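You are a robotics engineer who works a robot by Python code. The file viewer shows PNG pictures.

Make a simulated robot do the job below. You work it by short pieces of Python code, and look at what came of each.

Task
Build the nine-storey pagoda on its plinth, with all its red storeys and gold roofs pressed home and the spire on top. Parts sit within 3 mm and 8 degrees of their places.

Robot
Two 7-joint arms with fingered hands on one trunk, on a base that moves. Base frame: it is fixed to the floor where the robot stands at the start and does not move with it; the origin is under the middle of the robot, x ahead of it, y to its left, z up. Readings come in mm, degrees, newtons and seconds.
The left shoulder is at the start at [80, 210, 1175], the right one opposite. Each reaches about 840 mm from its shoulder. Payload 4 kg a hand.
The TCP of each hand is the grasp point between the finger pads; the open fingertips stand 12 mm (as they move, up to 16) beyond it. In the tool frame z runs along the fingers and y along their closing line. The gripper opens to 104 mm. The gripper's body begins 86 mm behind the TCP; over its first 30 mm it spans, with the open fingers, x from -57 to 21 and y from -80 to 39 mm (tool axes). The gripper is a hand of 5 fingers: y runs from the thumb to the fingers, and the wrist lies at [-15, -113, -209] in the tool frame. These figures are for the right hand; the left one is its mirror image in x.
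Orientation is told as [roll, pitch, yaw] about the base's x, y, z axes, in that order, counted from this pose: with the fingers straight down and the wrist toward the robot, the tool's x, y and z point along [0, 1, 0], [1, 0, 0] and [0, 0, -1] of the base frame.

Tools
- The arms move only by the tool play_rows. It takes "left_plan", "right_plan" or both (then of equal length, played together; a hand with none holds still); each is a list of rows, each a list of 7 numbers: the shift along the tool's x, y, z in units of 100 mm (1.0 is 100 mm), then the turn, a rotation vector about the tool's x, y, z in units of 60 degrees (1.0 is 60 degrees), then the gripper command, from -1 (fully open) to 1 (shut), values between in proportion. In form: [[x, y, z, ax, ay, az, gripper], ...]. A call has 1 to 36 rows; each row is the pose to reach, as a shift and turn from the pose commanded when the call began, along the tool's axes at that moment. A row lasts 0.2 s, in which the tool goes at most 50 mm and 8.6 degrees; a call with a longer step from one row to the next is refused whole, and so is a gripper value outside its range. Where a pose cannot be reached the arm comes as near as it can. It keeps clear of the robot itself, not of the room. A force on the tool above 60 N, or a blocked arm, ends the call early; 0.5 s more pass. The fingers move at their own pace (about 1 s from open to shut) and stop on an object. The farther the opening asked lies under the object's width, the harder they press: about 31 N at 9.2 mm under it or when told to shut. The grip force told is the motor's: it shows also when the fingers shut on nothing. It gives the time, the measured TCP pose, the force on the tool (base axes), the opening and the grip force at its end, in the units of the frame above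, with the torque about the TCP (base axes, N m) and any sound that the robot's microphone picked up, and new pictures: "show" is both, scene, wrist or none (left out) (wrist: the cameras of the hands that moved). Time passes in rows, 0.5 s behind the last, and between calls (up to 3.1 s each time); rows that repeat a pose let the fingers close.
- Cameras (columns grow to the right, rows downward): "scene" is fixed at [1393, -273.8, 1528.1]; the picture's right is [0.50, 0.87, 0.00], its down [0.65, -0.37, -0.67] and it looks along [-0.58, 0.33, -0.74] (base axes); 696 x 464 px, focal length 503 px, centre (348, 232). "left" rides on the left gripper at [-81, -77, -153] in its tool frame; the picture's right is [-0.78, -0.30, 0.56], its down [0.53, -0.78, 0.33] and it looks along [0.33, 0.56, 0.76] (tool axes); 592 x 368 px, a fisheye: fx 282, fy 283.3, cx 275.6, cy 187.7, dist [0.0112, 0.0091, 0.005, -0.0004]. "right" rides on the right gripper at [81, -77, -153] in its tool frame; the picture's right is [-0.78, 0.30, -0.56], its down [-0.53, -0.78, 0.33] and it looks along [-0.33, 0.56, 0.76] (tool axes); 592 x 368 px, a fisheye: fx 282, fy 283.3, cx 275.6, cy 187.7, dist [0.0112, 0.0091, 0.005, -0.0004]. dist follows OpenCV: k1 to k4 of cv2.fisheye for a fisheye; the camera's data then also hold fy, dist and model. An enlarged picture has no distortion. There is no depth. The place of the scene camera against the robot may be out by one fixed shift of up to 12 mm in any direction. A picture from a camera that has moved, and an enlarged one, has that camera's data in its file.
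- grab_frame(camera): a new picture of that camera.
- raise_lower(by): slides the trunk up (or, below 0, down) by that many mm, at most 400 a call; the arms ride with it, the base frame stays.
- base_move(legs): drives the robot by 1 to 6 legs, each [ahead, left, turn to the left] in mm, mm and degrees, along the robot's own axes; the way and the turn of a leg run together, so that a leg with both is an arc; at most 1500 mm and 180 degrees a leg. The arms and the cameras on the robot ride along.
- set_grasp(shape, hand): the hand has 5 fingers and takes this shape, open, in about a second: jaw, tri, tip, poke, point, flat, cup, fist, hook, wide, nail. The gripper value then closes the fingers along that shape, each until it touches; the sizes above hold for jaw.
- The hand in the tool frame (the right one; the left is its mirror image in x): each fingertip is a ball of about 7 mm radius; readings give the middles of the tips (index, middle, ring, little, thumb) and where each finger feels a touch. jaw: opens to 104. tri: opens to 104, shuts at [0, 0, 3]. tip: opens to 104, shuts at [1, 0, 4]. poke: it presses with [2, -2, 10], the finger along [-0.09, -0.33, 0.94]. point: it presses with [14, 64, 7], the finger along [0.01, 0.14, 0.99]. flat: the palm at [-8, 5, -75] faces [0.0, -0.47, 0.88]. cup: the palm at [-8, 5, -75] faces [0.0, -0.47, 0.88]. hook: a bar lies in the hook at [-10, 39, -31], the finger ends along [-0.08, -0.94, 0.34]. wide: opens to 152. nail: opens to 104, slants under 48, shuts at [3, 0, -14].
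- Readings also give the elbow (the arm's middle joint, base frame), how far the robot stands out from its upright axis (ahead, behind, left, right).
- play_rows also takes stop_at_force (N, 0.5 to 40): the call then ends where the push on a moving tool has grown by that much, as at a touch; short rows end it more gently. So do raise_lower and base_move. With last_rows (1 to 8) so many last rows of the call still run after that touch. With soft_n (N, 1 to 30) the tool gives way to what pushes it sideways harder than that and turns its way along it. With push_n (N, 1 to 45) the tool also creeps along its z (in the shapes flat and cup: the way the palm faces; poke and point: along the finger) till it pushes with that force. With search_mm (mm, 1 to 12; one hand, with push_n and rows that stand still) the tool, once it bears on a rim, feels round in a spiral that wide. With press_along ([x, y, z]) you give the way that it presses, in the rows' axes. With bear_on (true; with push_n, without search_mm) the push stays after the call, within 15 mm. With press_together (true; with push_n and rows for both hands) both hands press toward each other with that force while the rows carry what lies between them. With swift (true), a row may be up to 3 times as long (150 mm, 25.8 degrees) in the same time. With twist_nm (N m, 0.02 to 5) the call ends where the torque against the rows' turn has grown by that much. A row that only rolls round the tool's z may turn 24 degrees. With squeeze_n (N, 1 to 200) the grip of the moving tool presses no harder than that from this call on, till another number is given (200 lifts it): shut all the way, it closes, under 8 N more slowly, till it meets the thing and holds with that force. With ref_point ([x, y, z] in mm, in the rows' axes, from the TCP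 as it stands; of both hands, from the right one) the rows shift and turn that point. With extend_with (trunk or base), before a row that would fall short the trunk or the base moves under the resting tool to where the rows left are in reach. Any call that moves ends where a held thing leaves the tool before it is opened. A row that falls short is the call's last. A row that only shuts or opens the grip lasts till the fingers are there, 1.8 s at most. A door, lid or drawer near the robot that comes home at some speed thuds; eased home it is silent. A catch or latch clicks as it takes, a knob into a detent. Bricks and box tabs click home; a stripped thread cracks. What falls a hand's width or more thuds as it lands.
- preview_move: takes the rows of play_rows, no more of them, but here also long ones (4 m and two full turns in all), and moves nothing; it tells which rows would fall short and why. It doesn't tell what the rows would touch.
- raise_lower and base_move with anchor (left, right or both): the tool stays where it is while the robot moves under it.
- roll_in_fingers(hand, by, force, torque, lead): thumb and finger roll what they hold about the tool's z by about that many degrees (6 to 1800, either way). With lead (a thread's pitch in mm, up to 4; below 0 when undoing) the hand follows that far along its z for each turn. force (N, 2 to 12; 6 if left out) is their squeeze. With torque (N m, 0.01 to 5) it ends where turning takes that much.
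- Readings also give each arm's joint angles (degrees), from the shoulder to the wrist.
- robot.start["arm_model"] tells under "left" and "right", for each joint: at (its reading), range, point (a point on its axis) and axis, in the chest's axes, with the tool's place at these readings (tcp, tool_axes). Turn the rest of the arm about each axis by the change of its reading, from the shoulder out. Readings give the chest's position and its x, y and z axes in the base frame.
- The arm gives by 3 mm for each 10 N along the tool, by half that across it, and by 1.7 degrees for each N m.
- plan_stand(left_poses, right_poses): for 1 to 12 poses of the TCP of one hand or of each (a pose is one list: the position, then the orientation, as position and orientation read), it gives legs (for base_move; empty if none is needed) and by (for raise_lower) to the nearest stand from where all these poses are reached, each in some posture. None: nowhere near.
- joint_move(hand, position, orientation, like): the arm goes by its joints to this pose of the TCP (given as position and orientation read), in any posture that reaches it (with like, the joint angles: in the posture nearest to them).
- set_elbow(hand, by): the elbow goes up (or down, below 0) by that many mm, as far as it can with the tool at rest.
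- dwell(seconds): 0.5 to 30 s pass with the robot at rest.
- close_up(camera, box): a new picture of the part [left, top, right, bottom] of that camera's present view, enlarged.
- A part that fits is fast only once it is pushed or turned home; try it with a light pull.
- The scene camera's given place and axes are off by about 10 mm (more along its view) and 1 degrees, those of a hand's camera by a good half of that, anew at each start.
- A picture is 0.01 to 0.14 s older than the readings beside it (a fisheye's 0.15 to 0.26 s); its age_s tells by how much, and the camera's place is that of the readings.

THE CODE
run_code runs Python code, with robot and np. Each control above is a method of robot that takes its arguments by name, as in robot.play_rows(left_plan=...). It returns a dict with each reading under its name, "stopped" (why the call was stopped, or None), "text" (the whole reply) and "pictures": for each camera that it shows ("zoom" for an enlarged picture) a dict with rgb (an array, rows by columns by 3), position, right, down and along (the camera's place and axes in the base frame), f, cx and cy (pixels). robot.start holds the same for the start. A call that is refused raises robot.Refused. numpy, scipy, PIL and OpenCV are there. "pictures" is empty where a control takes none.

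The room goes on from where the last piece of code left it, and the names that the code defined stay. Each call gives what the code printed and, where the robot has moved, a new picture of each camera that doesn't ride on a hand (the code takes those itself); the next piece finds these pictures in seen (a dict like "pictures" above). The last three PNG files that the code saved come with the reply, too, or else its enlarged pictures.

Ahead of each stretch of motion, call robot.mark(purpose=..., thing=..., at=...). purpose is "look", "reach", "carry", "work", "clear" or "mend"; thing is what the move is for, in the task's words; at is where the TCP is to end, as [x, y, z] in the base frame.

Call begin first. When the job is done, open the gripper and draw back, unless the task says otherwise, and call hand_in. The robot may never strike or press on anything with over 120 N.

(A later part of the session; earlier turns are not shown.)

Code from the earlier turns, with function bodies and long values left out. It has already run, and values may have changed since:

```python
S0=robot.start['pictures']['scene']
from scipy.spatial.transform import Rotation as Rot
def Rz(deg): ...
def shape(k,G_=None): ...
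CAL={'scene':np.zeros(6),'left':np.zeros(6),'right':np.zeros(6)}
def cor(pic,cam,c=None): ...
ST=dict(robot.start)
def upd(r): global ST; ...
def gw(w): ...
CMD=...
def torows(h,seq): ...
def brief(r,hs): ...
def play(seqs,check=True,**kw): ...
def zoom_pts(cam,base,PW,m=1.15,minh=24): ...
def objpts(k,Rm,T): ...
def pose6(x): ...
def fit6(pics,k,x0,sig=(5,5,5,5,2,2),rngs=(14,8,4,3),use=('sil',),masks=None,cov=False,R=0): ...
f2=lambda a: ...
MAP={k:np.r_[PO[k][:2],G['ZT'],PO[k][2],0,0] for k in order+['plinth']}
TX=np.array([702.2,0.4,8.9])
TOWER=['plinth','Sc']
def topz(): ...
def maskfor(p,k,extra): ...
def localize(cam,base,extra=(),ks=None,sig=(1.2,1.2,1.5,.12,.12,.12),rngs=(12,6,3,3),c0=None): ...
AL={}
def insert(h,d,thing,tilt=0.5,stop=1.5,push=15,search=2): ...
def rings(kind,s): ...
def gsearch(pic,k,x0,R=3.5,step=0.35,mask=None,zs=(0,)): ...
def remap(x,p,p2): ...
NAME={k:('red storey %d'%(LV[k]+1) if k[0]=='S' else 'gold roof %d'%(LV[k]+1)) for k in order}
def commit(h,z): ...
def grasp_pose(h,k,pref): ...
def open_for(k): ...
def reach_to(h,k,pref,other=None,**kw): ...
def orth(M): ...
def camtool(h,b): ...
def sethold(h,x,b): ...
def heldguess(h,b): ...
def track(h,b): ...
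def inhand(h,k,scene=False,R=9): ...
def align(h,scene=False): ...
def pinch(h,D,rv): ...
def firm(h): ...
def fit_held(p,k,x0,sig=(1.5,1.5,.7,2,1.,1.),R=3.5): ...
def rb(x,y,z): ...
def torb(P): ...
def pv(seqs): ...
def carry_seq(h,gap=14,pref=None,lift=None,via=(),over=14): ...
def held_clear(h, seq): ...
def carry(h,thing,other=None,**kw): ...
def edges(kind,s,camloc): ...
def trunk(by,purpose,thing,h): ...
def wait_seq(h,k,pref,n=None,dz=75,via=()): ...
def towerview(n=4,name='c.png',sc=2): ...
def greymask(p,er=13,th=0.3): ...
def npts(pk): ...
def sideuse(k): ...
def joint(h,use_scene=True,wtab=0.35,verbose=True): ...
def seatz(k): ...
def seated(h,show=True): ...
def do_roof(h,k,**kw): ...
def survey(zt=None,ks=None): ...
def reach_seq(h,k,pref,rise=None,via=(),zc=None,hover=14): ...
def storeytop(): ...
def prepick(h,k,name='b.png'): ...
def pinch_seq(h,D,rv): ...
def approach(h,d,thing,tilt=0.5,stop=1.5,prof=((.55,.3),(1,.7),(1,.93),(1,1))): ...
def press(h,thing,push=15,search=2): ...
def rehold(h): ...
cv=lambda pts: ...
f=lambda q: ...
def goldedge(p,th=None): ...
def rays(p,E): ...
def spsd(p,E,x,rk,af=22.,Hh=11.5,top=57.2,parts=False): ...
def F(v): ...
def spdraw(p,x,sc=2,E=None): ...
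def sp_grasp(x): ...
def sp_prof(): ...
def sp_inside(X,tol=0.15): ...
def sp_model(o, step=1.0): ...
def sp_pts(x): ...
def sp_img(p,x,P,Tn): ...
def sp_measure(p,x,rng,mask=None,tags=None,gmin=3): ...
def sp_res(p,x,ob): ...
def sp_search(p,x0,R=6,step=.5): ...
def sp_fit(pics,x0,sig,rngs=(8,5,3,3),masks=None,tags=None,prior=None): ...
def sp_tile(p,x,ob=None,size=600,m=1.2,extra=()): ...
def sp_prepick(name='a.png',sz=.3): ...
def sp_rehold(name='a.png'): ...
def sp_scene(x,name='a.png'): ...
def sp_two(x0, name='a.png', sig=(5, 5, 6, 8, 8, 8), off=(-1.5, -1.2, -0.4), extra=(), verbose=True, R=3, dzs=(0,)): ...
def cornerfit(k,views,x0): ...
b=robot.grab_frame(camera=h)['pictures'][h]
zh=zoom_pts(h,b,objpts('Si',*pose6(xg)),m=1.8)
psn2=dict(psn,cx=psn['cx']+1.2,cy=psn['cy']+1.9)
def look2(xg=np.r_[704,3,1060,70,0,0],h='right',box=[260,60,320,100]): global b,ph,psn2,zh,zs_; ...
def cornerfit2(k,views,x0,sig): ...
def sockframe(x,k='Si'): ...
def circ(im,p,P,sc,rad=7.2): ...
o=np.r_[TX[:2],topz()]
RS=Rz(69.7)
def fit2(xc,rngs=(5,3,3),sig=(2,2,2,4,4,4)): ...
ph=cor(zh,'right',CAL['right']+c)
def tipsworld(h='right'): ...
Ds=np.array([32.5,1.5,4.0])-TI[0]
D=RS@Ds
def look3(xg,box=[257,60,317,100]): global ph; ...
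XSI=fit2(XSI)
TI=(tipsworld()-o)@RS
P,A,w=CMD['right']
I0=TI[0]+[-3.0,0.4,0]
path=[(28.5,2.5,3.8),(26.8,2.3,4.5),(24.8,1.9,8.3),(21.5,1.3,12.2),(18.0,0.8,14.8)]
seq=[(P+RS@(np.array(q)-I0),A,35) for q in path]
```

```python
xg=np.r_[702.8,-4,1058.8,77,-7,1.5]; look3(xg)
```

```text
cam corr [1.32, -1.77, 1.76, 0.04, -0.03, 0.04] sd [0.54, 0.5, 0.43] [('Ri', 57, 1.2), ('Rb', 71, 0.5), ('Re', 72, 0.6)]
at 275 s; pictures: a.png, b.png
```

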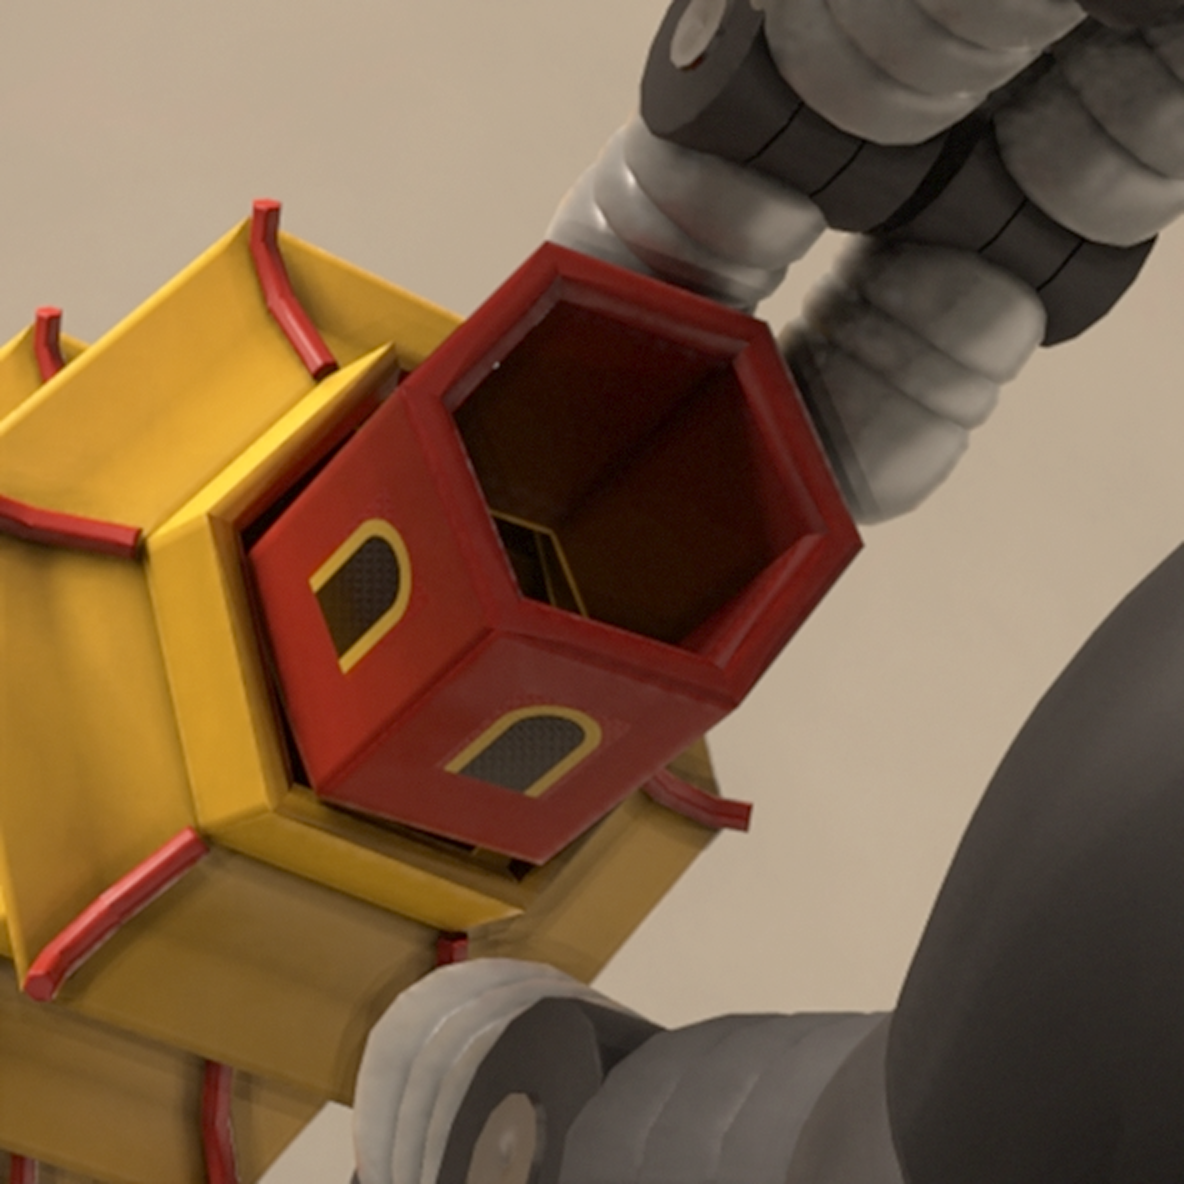

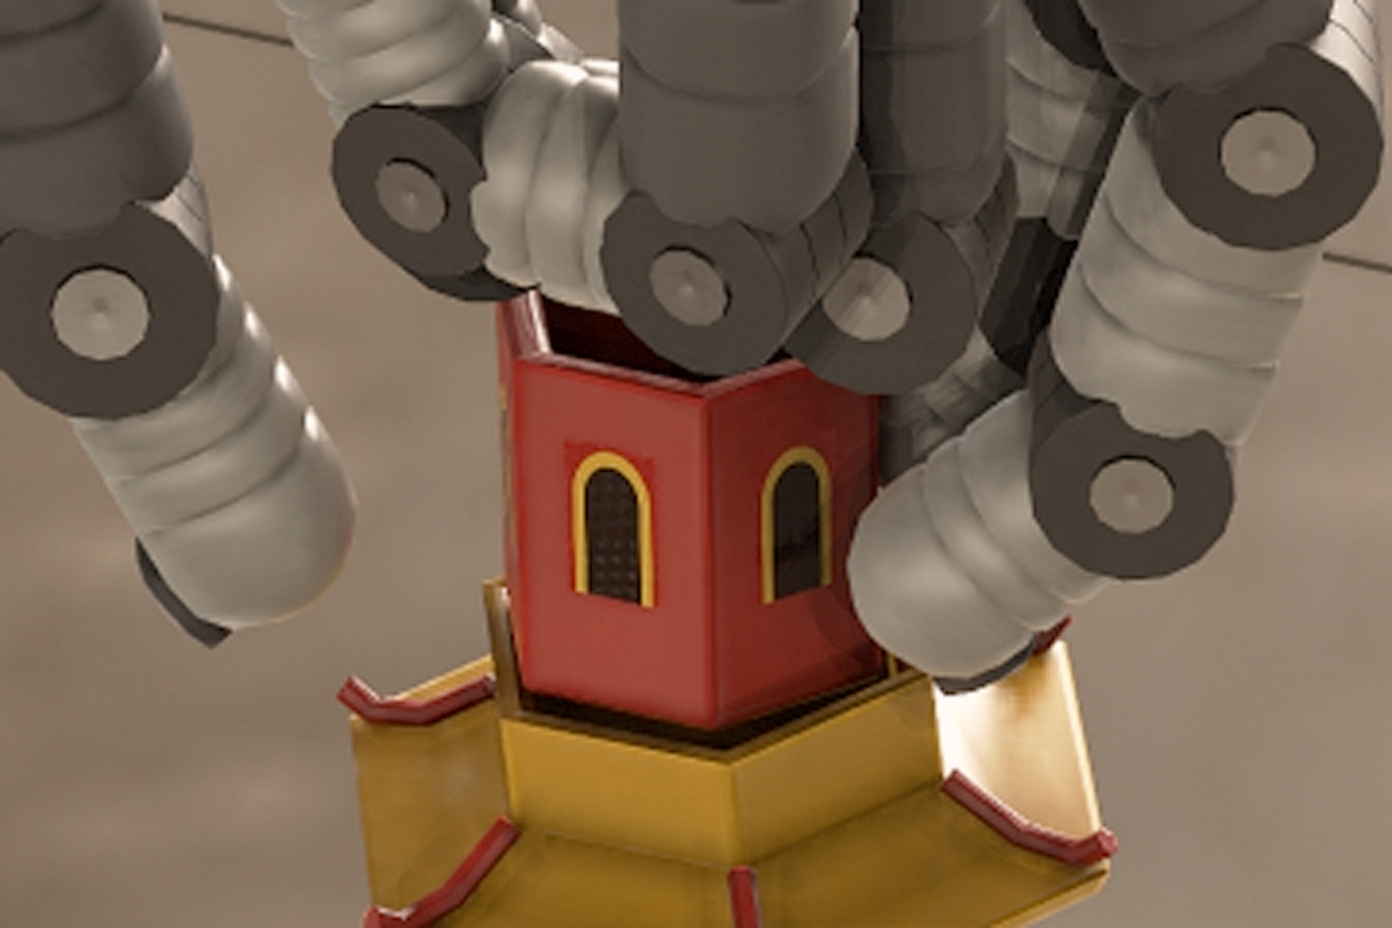

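```python
def fit_top(ks=('Re',),extra=()):
    out={}
    for t in ks:
        zz=zoom_pts('scene',S0,objpts(t,*pose6(MAP[t]))); ps=cor(zz,'scene'); m=maskfor(ps,t,list(extra))|greymask(ps,7)
        x1,_=gsearch(ps,t,MAP[t],R=3,step=.3)
        x,_,st=fit6([ps],t,x1,sig=(3,3,.02,3,.02,.02),rngs=(4,3,3),use=('sil','any'),masks=[m]); out[t]=x; print(t,f2(x-MAP[t]),st['n'],st['med'])
    return out
xg=np.r_[702,-2,1058,72,-6,-2]; tp=fit_top(('Rg','Ri','Re'),[('Si',xg)])
ph0=cor(zh,'right'); x1,_=gsearch(ph0,'Re',MAP['Re'],R=5,step=.4); xr,pkr,st=fit6([ph0],'Re',x1,sig=(4,4,3,2,.3,.3),rngs=(6,4,3),use=('sil','any'),masks=[maskfor(ph0,'Re',[('Si',xg)])|greymask(ph0)]); print('Re by hand',f2(xr),st)
dlt=tp['Re'][:3]-xr[:3]; ph=dict(ph0,position=ph0['position']+dlt); print(dlt)
V=[(ph,2,[('bot',1,(248,552)),('bot',2,(318,795)),('bot',3,(542,866)),('top',0,(547,240)),('top',1,(402,385)),('top',2,(492,628)),('top',3,(735,706)),('top',4,(863,545)),('top',5,(767,320))]),
   (psn2,2,[('bot',3,(527,693)),('bot',4,(716,730)),('top',4,(705,397)),('top',3,(512,360))])]
xc=cornerfit2('Si',V,xg,np.array([5,5,5,20,20,20])); o=np.r_[tp['Re'][:2],topz()]; XSI=fit2(xc); print('rel. to the collar',f2((XSI[:3]-o)@RS),'yaw',XSI[3]-60-tp['Re'][3])
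```

```text
Rg [0.41, -0.5, -0.0, 0.05, 0.0, -0.0] [90] [0.27]
Ri [0.19, -0.99, -0.0, 0.01, 0.0, -0.0] [77] [0.43]
Re [0.01, -1.64, -0.0, -0.01, 0.0, -0.0] [75] [0.51]
Re by hand [700.25, -1.77, 1038.63, 9.66, 0.06, 0.01] {'n': [119], 'med': [0.07], 'sd': [0.15, 0.08, 0.28, 0.31, 0.2, 0.29]}
[ 2.5  0.6 -0.6]
[702.88, -2.33, 1058.54, 70.84, -10.71, -5.08] [-4.4, 6.2, 0.1, -1.3, 0.9, -2.2, -0.1, 0.1, -1.2, -0.4, -0.3, 0.6, -0.4, 1.6, 0.7, 1.4, 1.2, 1.6, -0.0, -5.9, 0.4, -0.1, 13.0, 1.9, 12.9, -3.8, 0.2, -0.1, 0.1, -0.1, -0.2, -0.2]
[702.42, -2.6, 1058.61, 70.8, -11.62, -3.76] {'n': [145, 53], 'med': [0.38, 1.54], 'sd': [0.15, 0.09, 0.11, 0.39, 0.43, 0.56]}
tilt 12.2 toward 107.9
bot [[9.6, 6.8, -2.7], [-3.4, 14.1, -1.4], [-16.0, 6.6, 1.7], [-15.6, -8.3, 3.6], [-2.5, -15.7, 2.4], [10.1, -8.1, -0.7]]
top [[13.7, 10.0, 21.4], [0.7, 17.3, 22.7], [-11.9, 9.8, 25.8], [-11.5, -5.1, 27.7], [1.6, -12.5, 26.5], [14.2, -4.9, 23.3]]
com [-0.9  0.8 12.5]
tips [[21.6, -1.2, 12.9], [18.1, -18.2, 13.5], [-30.4, -2.1, 14.0]]
rel. to the collar [-1.42, -0.21, 0.49] yaw 1.1245438771807983
at 275 s; pictures: a.png
```

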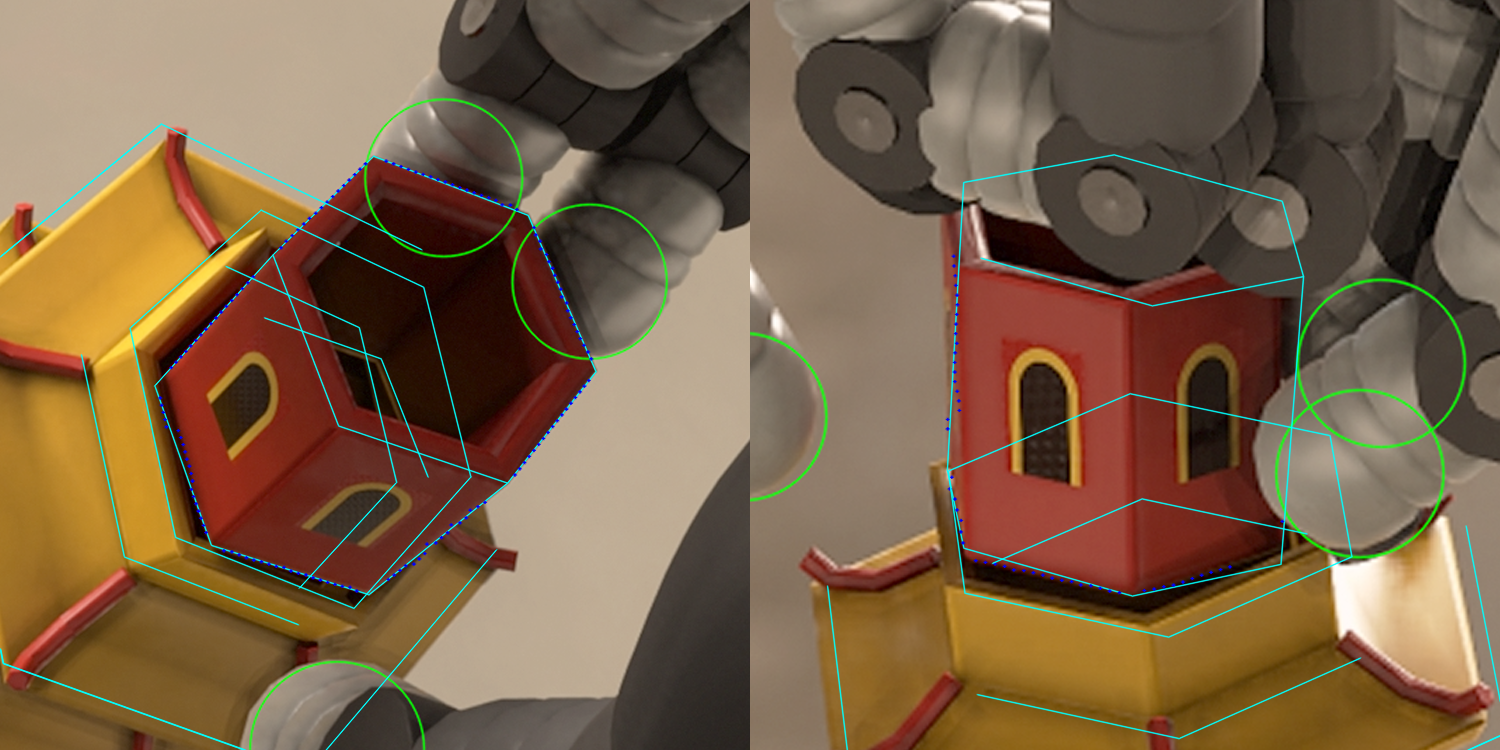

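```python
r=upd(robot.dwell(seconds=0.5)); brief(r,['right'])
```

```text
t 275.4 stopped None []
  right [703.1, -9.8, 1079.7] [-0.1, -0.3, 61.8] cmd [ 702.7   -6.5 1081.5] F [1.0, -0.2, 0.1] T [-0.01, 0.02, -0.01] w 35.2 gf 0.1 tips [[7.9, 25.5, 4.4], [-9.4, 24.4, 3.8], [-0.2, -25.9, 3.0]] q [-33.7, -15.6, -27.7, 135.0, -28.3, -88.6, 28.6] elb [682.4, -366.6, 1121.0]
  | left_mean force: [0.03, 0.21, -0.18]
  | left_touch: [[-5.8, 6.2, 5.9], [4.6, 6.7, 10.6], -, -, [-2.9, -6.0, 5.6]]
  | right_mean force: [0.49, 0.57, 0.0]
  | right_touch: [[7.1, 18.2, 3.6], -, -, -, -]
at 275 s; pictures: scene
```

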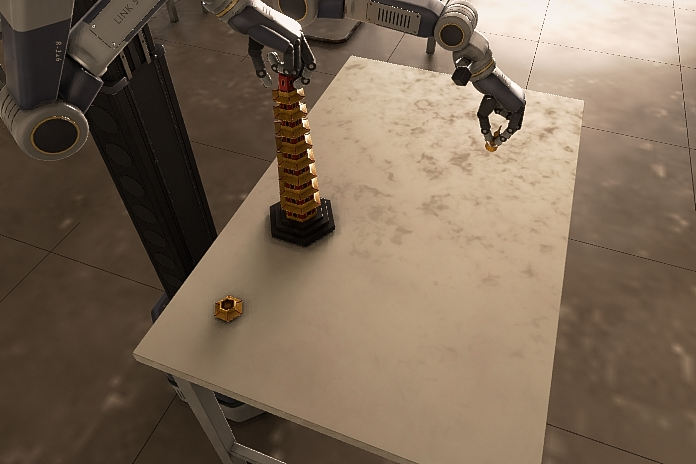

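```python
look2(xg,box=[257,60,317,100]); tp=fit_top(('Ri','Re'),[('Si',xg)])
```

```text
Ri [0.11, -1.07, -0.0, 0.07, 0.0, -0.0] [77] [0.47]
Re [-0.06, -1.69, -0.0, -0.02, 0.0, -0.0] [75] [0.52]
at 275 s; pictures: a.png, b.png
```

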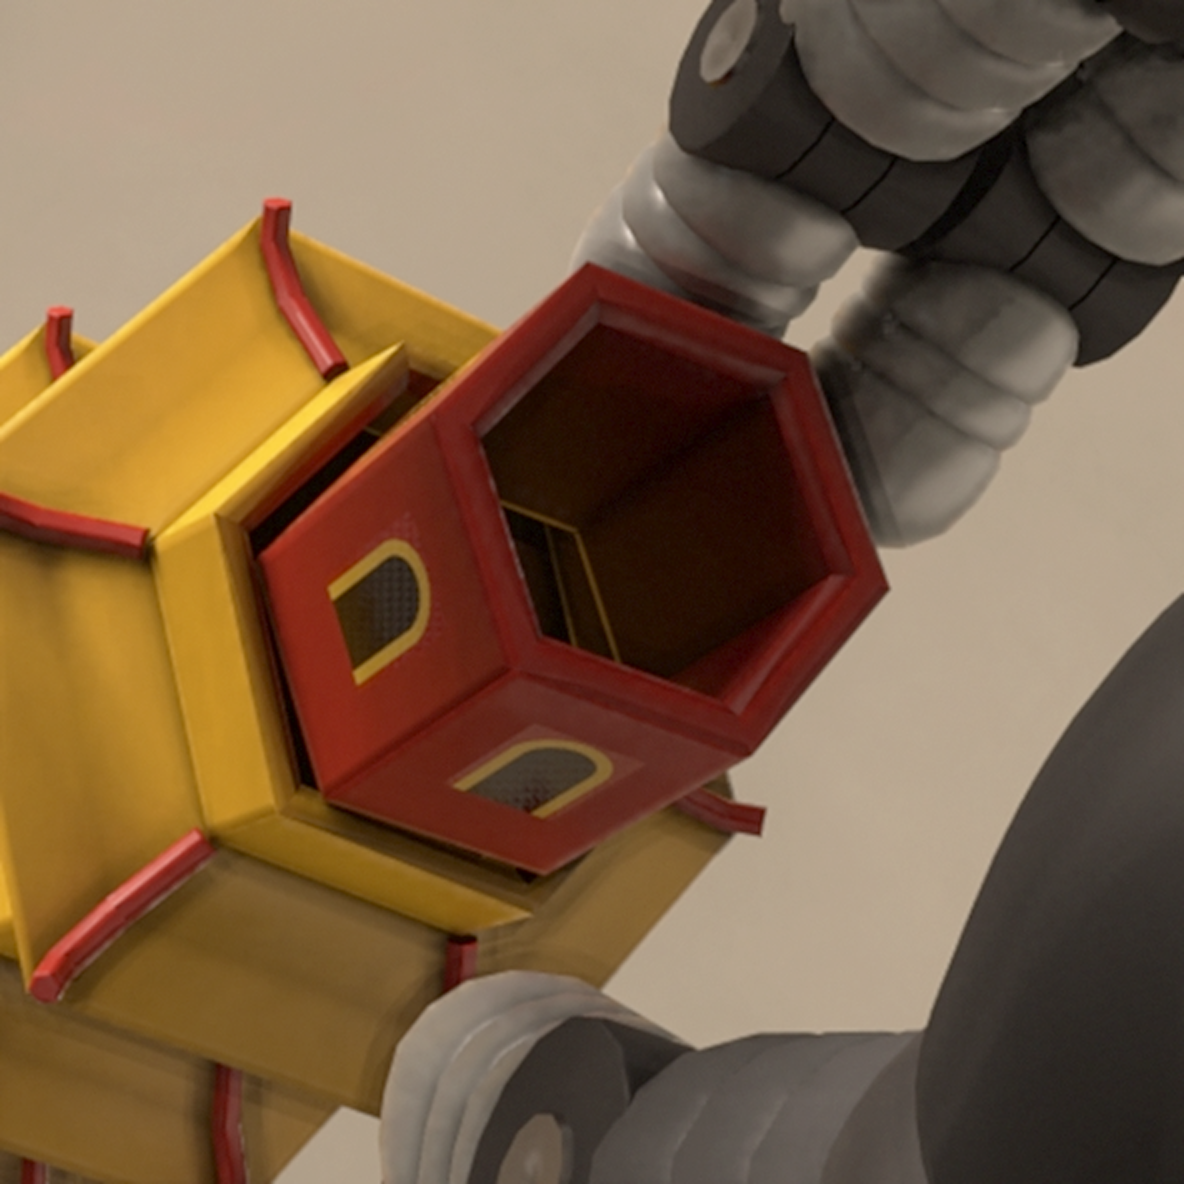

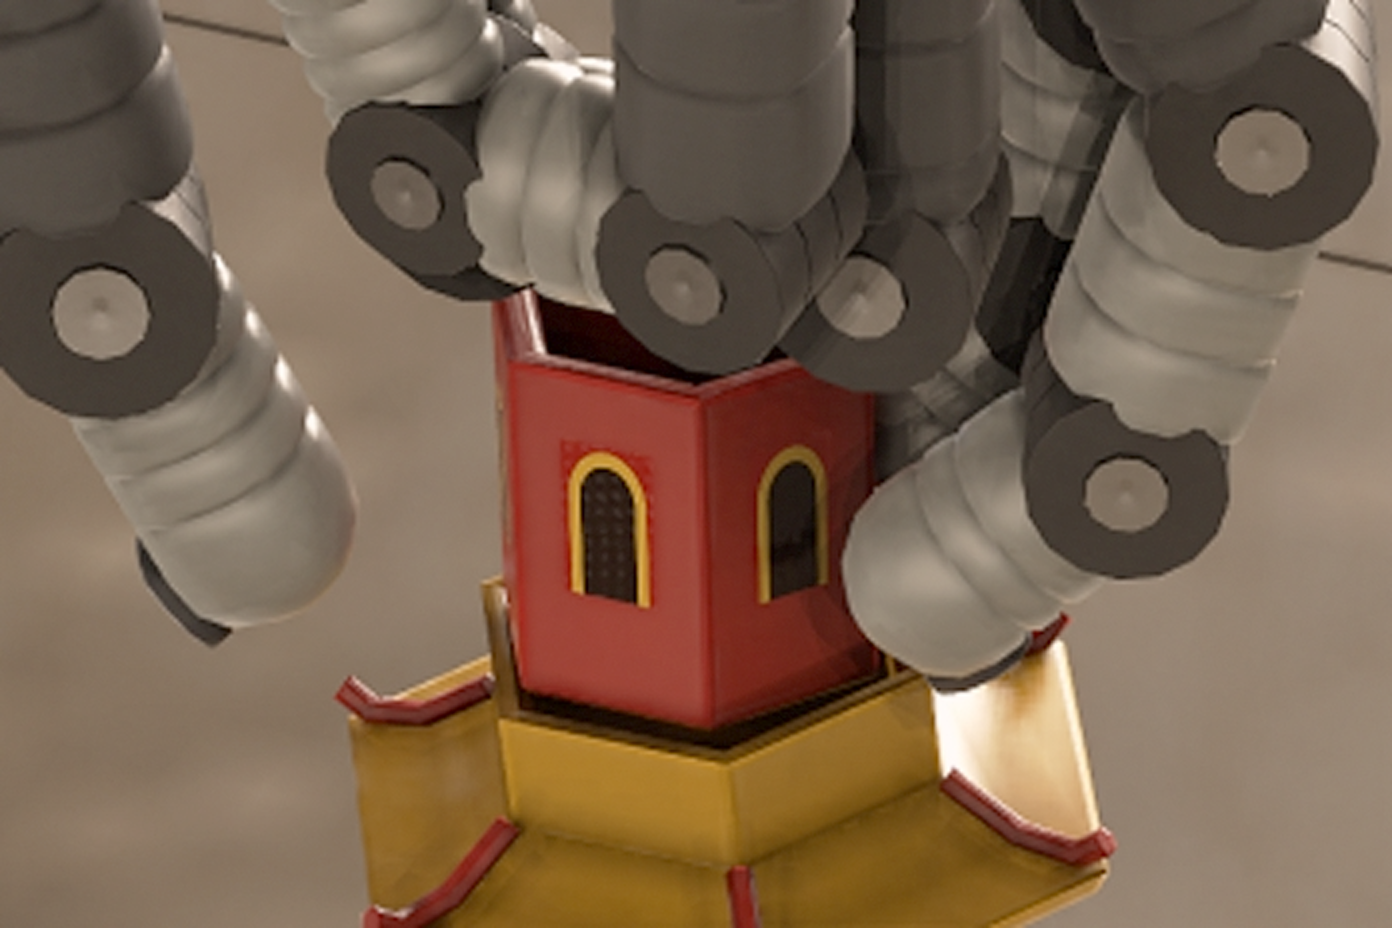

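```python
def reg_hand(xg):
    global ph,o,tp
    tp=fit_top(('Re',),[('Si',xg)])
    ph0=cor(zh,'right'); x1,_=gsearch(ph0,'Re',MAP['Re'],R=5,step=.4); xr,pkr,st=fit6([ph0],'Re',x1,sig=(4,4,3,2,.3,.3),rngs=(6,4,3),use=('sil','any'),masks=[maskfor(ph0,'Re',[('Si',xg)])|greymask(ph0)]); print('Re by hand',f2(xr),st)
    ph=dict(ph0,position=ph0['position']+tp['Re'][:3]-xr[:3]); o=np.r_[tp['Re'][:2],topz()]
reg_hand(xg)
V=[(ph,2,[('bot',1,(257,555)),('bot',2,(325,800)),('bot',3,(543,876)),('top',0,(588,262)),('top',1,(435,413)),('top',2,(512,668)),('top',3,(752,754)),('top',4,(890,587)),('top',5,(807,352))]),
   (psn2,2,[('bot',3,(522,690)),('bot',4,(712,730)),('top',4,(700,397)),('top',3,(508,360))])]
xc=cornerfit2('Si',V,xg,np.array([5,5,5,20,20,20])); XSI=fit2(xc); print('rel. to the collar',f2((XSI[:3]-o)@RS),'yaw',XSI[3]-60-tp['Re'][3])
Pc,A=camtool('right',b); Pm=Pc+ph['position']-cor(zh,'right')['position']; Rm,T=pose6(XSI); print('axis at s=15 in tool',A.T@(T+Rm[:,2]*15-Pm), 'TCP',Pm)
```

```text
Re [-0.08, -1.7, -0.0, 0.08, 0.0, -0.0] [75] [0.54]
Re by hand [700.41, 0.4, 1036.71, 9.71, 0.17, 0.02] {'n': [127], 'med': [0.13], 'sd': [0.15, 0.08, 0.28, 0.29, 0.2, 0.29]}
[702.63, -2.59, 1059.29, 70.69, -5.59, -3.89] [-0.4, 1.6, 0.3, -2.0, 2.3, -2.4, -0.3, -1.2, -1.4, -1.5, 0.5, 0.3, -0.0, 0.4, 0.2, 0.4, 0.1, -0.8, -0.6, -0.4, -1.0, -0.2, -0.5, 5.4, -1.0, 3.8, 0.1, -0.1, 0.3, -0.1, 0.0, -0.1]
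[702.3, -2.8, 1059.24, 70.16, -6.29, -2.76] {'n': [146, 71], 'med': [0.5, 0.66], 'sd': [0.1, 0.08, 0.07, 0.35, 0.32, 0.4]}
tilt 6.9 toward 113.7
bot [[9.7, 6.8, -0.6], [-3.4, 14.2, -0.1], [-16.2, 6.7, 1.6], [-16.1, -8.3, 2.9], [-3.0, -15.7, 2.4], [9.9, -8.2, 0.6]]
top [[11.8, 8.8, 23.8], [-1.2, 16.3, 24.4], [-14.1, 8.7, 26.1], [-13.9, -6.2, 27.3], [-0.9, -13.7, 26.8], [12.0, -6.1, 25.1]]
com [-2.1  0.3 13.3]
tips [[19.7, -1.7, 14.6], [16.2, -18.6, 15.3], [-32.4, -2.6, 15.8]]
rel. to the collar [-1.56, -0.23, 1.12] yaw 0.40403599685745917
axis at s=15 in tool [7.3 6.7 7.9] TCP [ 704.8  -10.5 1082.1]
at 275 s; pictures: a.png
```

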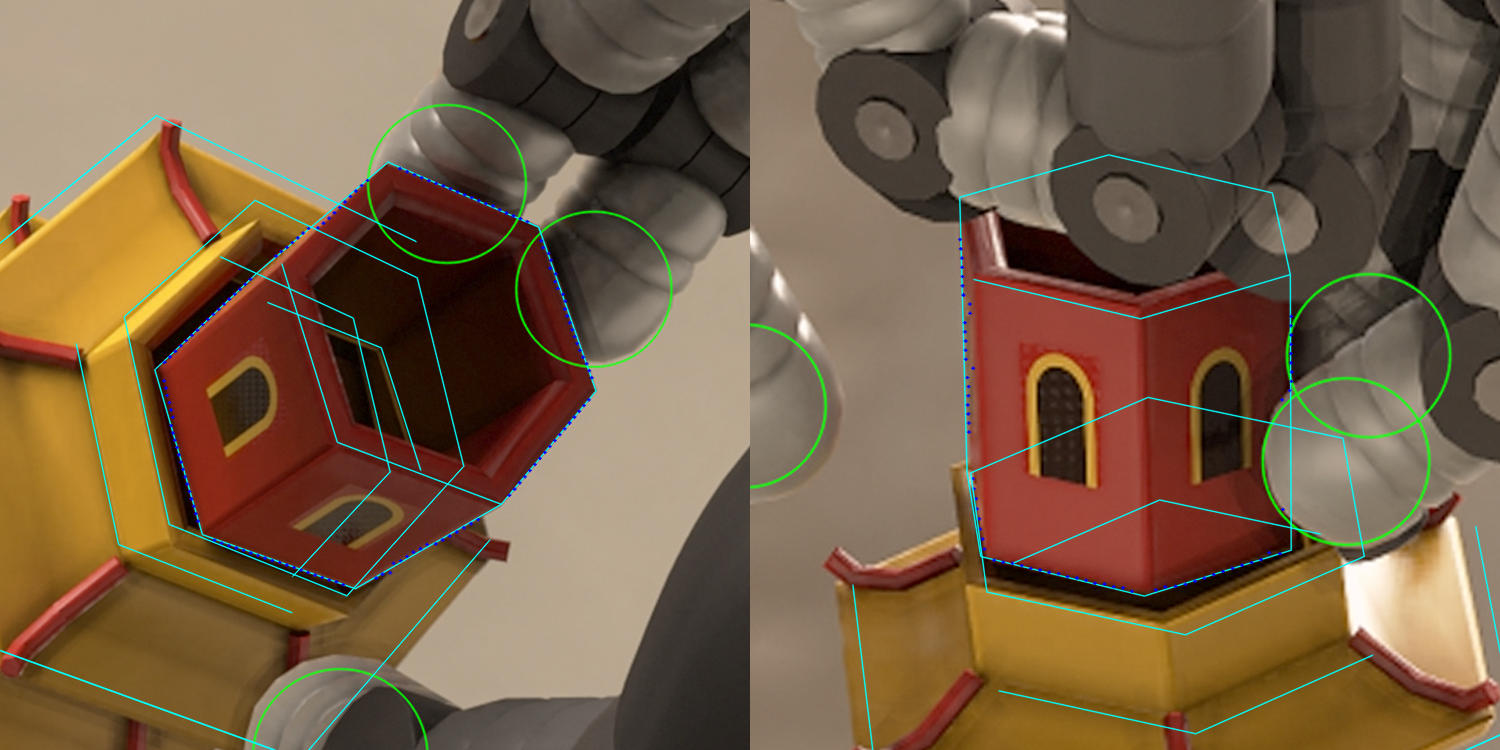

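```python
P,A,w=CMD['right']; Pc,Ac=camtool('right',b); Pm=Pc+ph['position']-cor(zh,'right')['position']
Iw=tipsworld()[0]; Rd=Rz(-5); An=Rd@Ac
Pn=Iw+RS@np.array([3.2,0.3,0.7])-An@np.array([8.2,19.4,9.4]); D=Pn-Pm; print(D@RS, D@Ac)
seq=[(P+D*f,Rz(-5*f)@A,0) for f in (.65,1,1,1)]
robot.mark(purpose='mend',thing=NAME['Si'],at=(P+D).tolist())
r=play({'right':seq},squeeze_n=9)
```

```text
[10.   0.3  0.7] [ 1.7  9.9 -0.7]
t 276.7 stopped None []
  right [705.5, -0.7, 1082.1] [0.0, -0.2, 56.8] cmd [ 705.9    3.  1082.2] F [-0.8, -0.8, 0.9] T [0.0, 0.02, 0.01] w 18.8 gf 4.8 tips [[8.6, 24.2, 3.6], [-9.8, 12.6, 3.9], [0.4, -15.5, 2.6]] q [-33.4, -11.6, -29.7, 132.8, -30.5, -92.6, 34.0] elb [690.1, -345.9, 1113.9]
  | left_mean force: [0.16, 0.13, -0.06]
  | left_touch: [[-6.1, 6.6, 5.6], [4.8, 6.3, 11.0], -, -, [-0.8, -6.7, 5.0]]
  | right_mean force: [-0.14, 0.18, 0.17]
  | right_touch: [[7.9, 19.2, 2.6], [-4.0, 8.7, 4.0], -, -, [0.7, -8.6, 4.7]]
  | right joints allow a turn about the tool's z of: [20.0, -90.0]
at 277 s; pictures: scene
```

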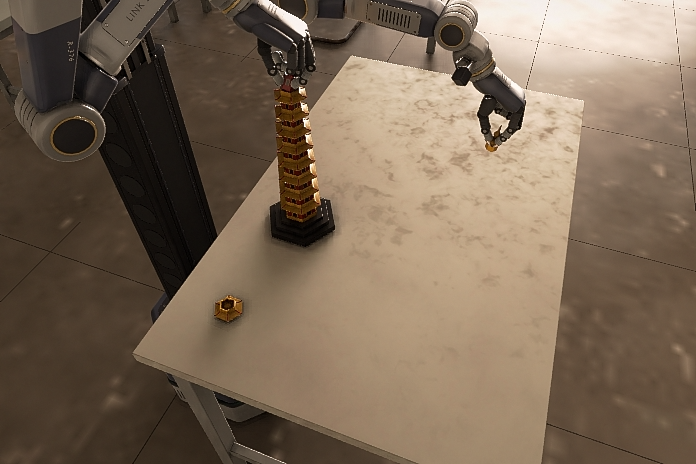

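```python
xg=np.r_[702.5,0,1059.5,70,-3,-2]; look2(xg,box=[257,60,317,100]); reg_hand(xg)
```

```text
Re [1.72, 1.15, -0.0, 0.08, 0.0, 0.0] [74] [0.21]
Re by hand [702.47, 1.44, 1036.48, 9.78, -0.07, 0.08] {'n': [126], 'med': [0.1], 'sd': [0.16, 0.08, 0.39, 0.24, 0.26, 0.27]}
at 277 s; pictures: a.png, b.png
```

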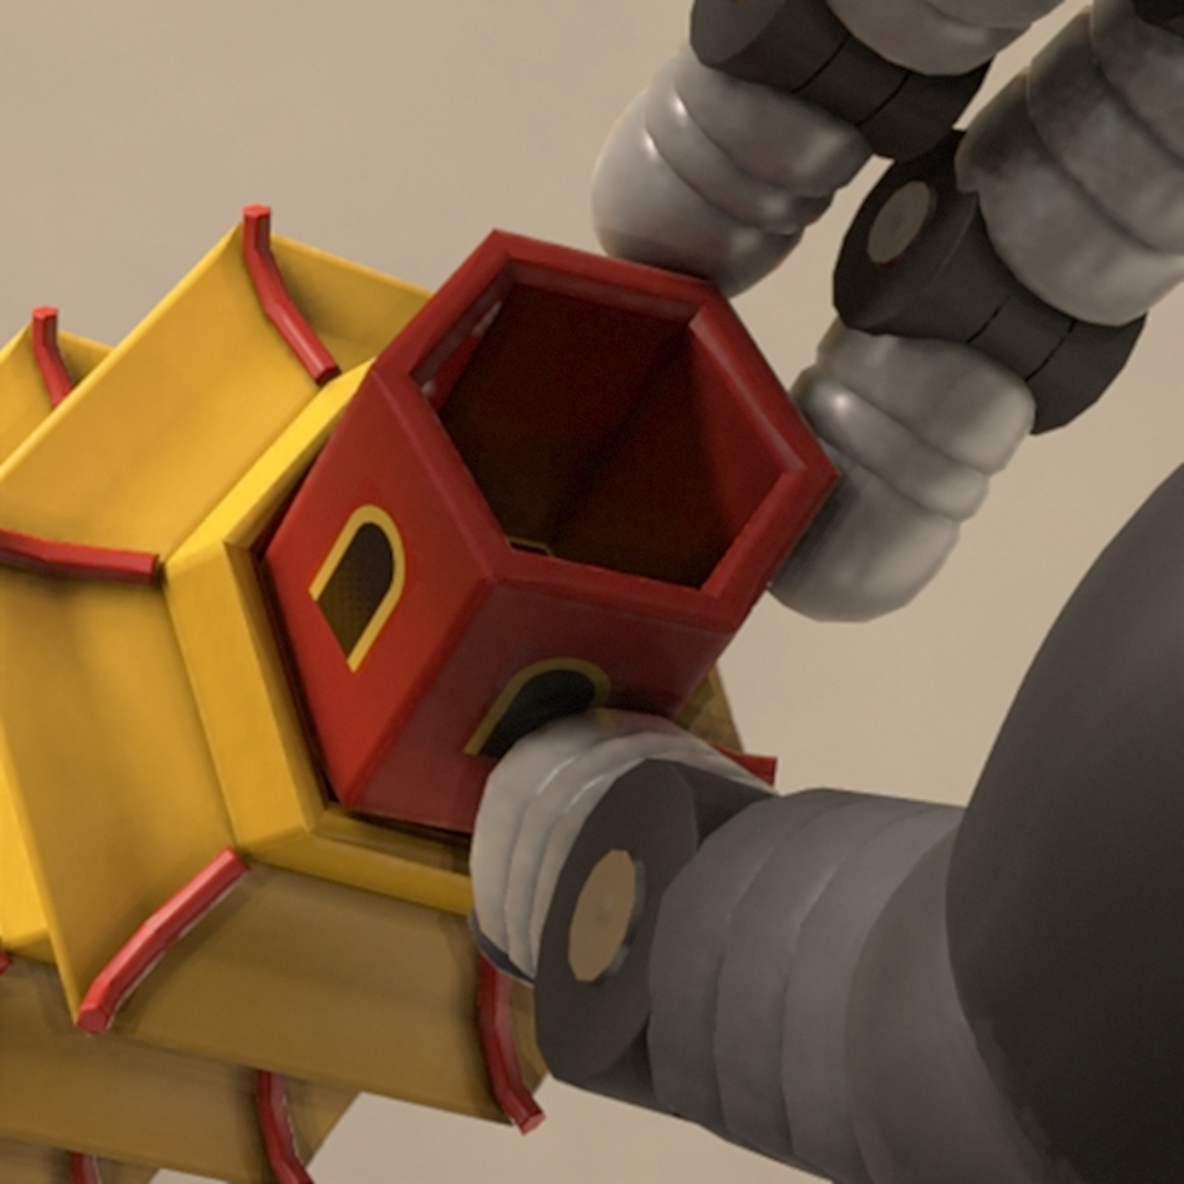

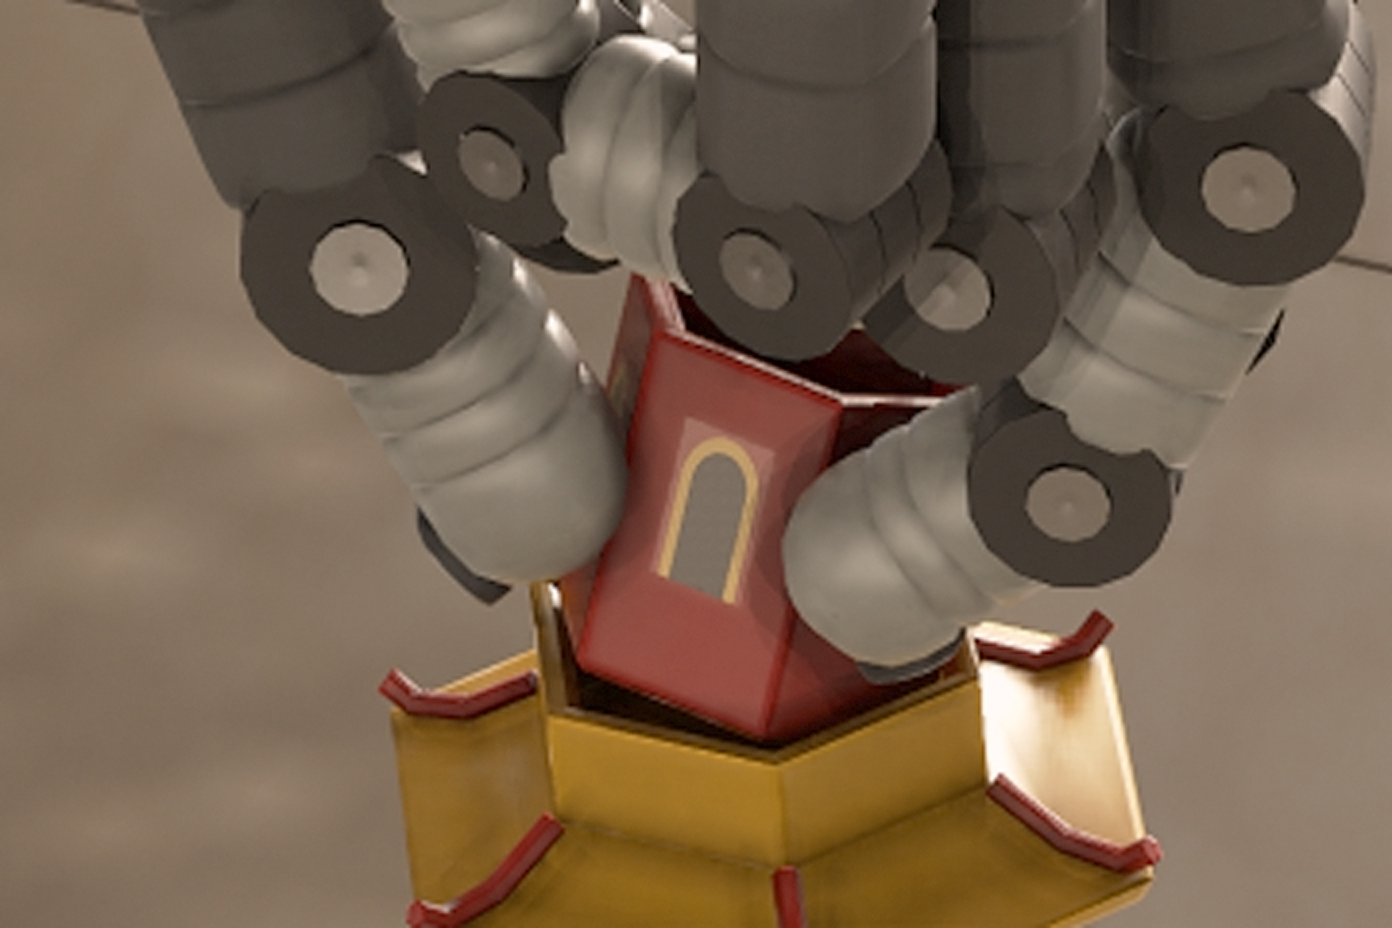

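```python
V=[(ph,2,[('bot',1,(263,558)),('bot',2,(342,805)),('top',0,(496,229)),('top',1,(372,368)),('top',2,(492,578)),('top',3,(735,630)),('top',4,(840,475)),('top',5,(710,282))]),
   (psn2,2,[('bot',3,(577,662)),('bot',4,(765,740)),('top',4,(842,402)),('top',3,(655,332)),('top',2,(633,272))])]
xc=cornerfit2('Si',V,np.r_[703.5,0,1058.5,70,-19,2],np.array([5,5,5,20,20,20])); XSI=fit2(xc); print('rel. to the collar',f2((XSI[:3]-o)@RS),'yaw',XSI[3]-60-tp['Re'][3],'collar',f2((o-np.r_[TX[:2],topz()])@RS))
Pc,A=camtool('right',b); Pm=Pc+ph['position']-cor(zh,'right')['position']; Rm,T=pose6(XSI); print('tips in part',((tipsworld()-T)@Rm).round(1).tolist(), 'TCP',Pm)
for n in ('bot','top'): print(n,((T+rings(*shape('Si'))[n]@Rm.T-o)@RS).round(1).tolist())
```

```text
[704.92, 0.31, 1056.78, 69.4, -22.01, -5.33] [-8.1, 21.2, 5.2, -1.0, -0.5, -1.4, -1.6, -1.0, -1.8, -0.2, 1.3, -0.4, 2.2, -1.2, 6.1, -0.6, 0.1, 2.0, -1.3, -0.1, -2.1, 4.1, -2.7, 2.1, -1.1, -1.1, 0.3, 0.1, -0.3, -0.0, -0.2, -0.4]
[704.61, 0.4, 1056.55, 69.22, -21.24, -5.09] {'n': [123, 39], 'med': [0.35, 1.04], 'sd': [0.19, 0.15, 0.1, 0.51, 0.6, 0.7]}
tilt 21.8 toward 103.5
bot [[12.8, 5.0, -7.1], [0.2, 12.9, -4.7], [-11.9, 6.1, 0.9], [-11.6, -8.6, 4.0], [1.0, -16.5, 1.6], [13.2, -9.7, -4.0]]
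top [[20.4, 10.1, 15.7], [7.9, 18.0, 18.2], [-4.3, 11.2, 23.7], [-3.9, -3.5, 26.9], [8.6, -11.4, 24.5], [20.8, -4.6, 18.9]]
com [4.4 0.7 9.8]
tips [[25.8, -2.3, 16.1], [10.4, -17.7, 15.8], [-14.7, -1.5, 17.0]]
rel. to the collar [-1.06, -0.59, -1.57] yaw -0.5486292407711844 collar [1.68, -1.22, 0.0]
tips in part [[20.2, -6.1, 24.4], [6.3, -20.7, 16.2], [-18.7, -4.5, 12.8]] TCP [ 708.4   -0.8 1082.8]
bot [[11.1, 6.2, -7.1], [-1.4, 14.1, -4.7], [-13.6, 7.3, 0.9], [-13.2, -7.4, 4.0], [-0.7, -15.3, 1.6], [11.5, -8.5, -4.0]]
top [[18.7, 11.3, 15.7], [6.2, 19.2, 18.2], [-6.0, 12.4, 23.7], [-5.6, -2.3, 26.9], [6.9, -10.2, 24.5], [19.1, -3.4, 18.9]]
at 277 s; pictures: a.png
```

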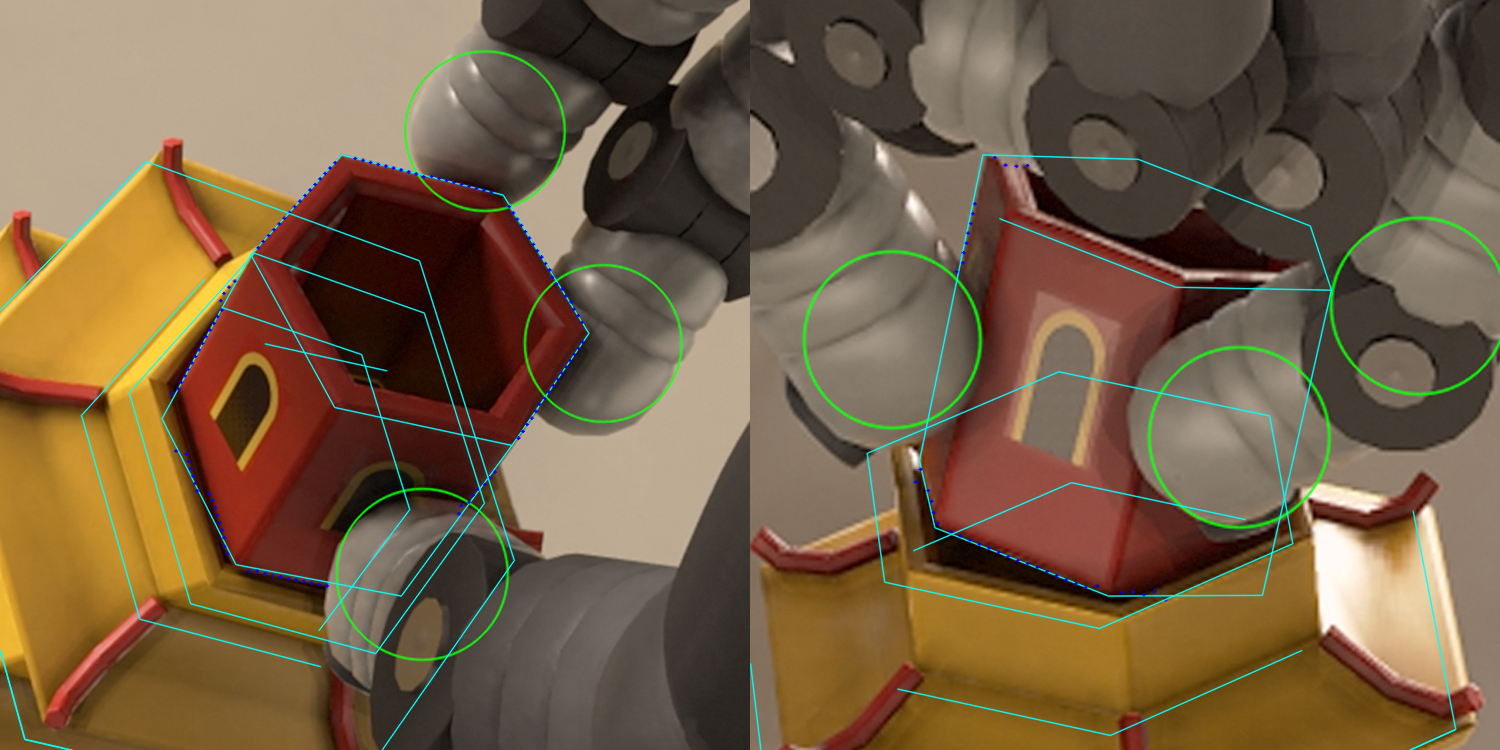

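```python
P,A,w=CMD['right']; Rm,T=pose6(XSI); C=P+(T-Pm)       # the foot in command coordinates
rvf=-np.radians([XSI[4],XSI[5],0]); Tg=np.r_[TX[:2],topz()]+RS@np.array([0.6,0.0,0]); seq=[]
for f,dep in ((.2,1.3),(.45,1.1),(.7,1.2),(.9,1.8),(1,2.8),(1,3.8)):
    Ri=Rot.from_rotvec(rvf*f).as_matrix(); Ti=T+(Tg-T)*f; Ti[2]=topz()-dep
    seq.append((C+(Ti-T)+Ri@(P-C),Ri@A,0))
print(np.array([p for p,a,w in seq]).round(1)); t=robot.preview_move(right_plan=torows('right',seq))['text']; print(t)
```

```text
[[ 706.1    1.2 1082.2]
 [ 706.2   -1.1 1081.9]
 [ 706.3   -3.2 1081.1]
 [ 706.4   -4.9 1079.8]
 [ 706.5   -5.7 1078.3]
 [ 706.5   -5.7 1077.3]]
every row is in reach
right fingertips at the last pose, as now bent (base frame): [[712.0, 16.0, 1081.0], [720.0, -3.0, 1074.0], [728.0, -47.0, 1121.0], [737.0, -56.0, 1123.0], [698.0, -19.0, 1070.0]]
at 277 s; pictures: scene
```

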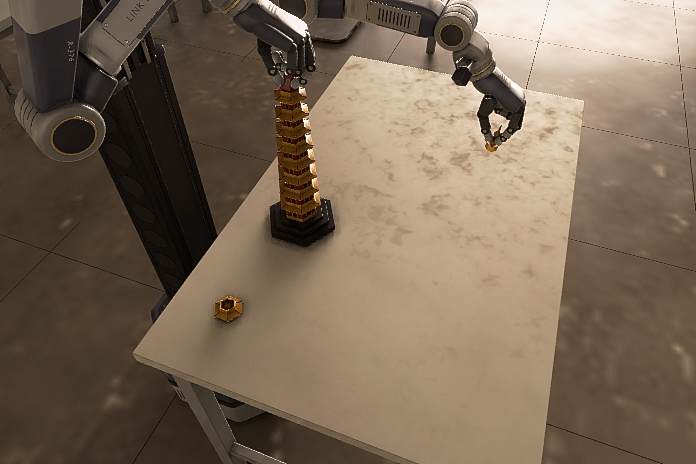

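```python
robot.mark(purpose='mend',thing=NAME['Si'],at=seq[-1][0].tolist())
r=play({'right':seq},stop_at_force=4)
```

```text
t 278.4 stopped None []
  right [706.4, -9.2, 1076.6] [16.0, -14.7, 54.9] cmd [ 706.5   -5.7 1077.3] F [0.3, 0.0, 0.2] T [0.0, -0.01, 0.02] w 16.7 gf 8.8 tips [[8.6, 22.9, 3.9], [-8.5, 11.6, 3.2], [-0.5, -12.8, 2.6]] q [-37.1, -42.0, -15.9, 135.9, -30.4, -43.9, 44.0] elb [658.8, -478.9, 1191.9]
  | left_touch: [[-6.2, 6.6, 6.8], [4.6, 6.8, 10.7], -, -, [-2.4, -6.4, 5.0]]
  | right_touch: [[8.6, 19.3, 3.3], [-4.9, 7.2, 4.2], -, -, [0.6, -7.4, 3.7]]
  | right joints allow a turn about the tool's z of: [80.0, -60.0]
at 278 s; pictures: scene
```

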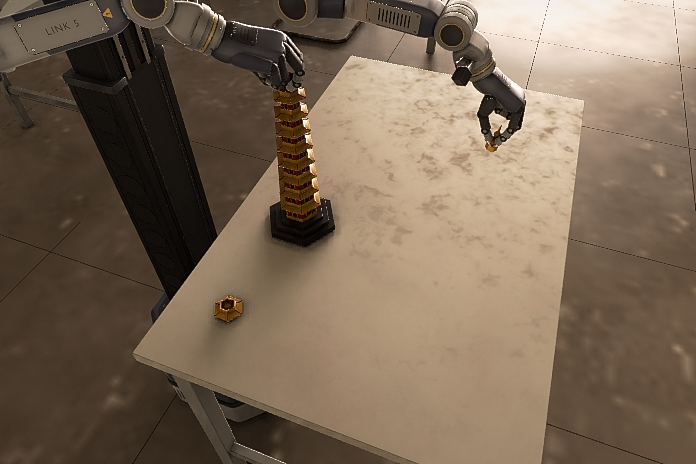

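```python
xg=np.r_[TX[:2],topz()-3.5,70,0,0]; look2(xg,box=[257,60,317,100]); reg_hand(xg)
```

```text
Re [1.27, -0.3, -0.0, 0.08, 0.0, -0.0] [74] [0.19]
Re by hand [702.37, 3.58, 1036.54, 9.82, 0.04, 0.01] {'n': [111], 'med': [0.12], 'sd': [0.23, 0.34, 0.69, 0.33, 0.27, 0.29]}
at 278 s; pictures: a.png, b.png
```

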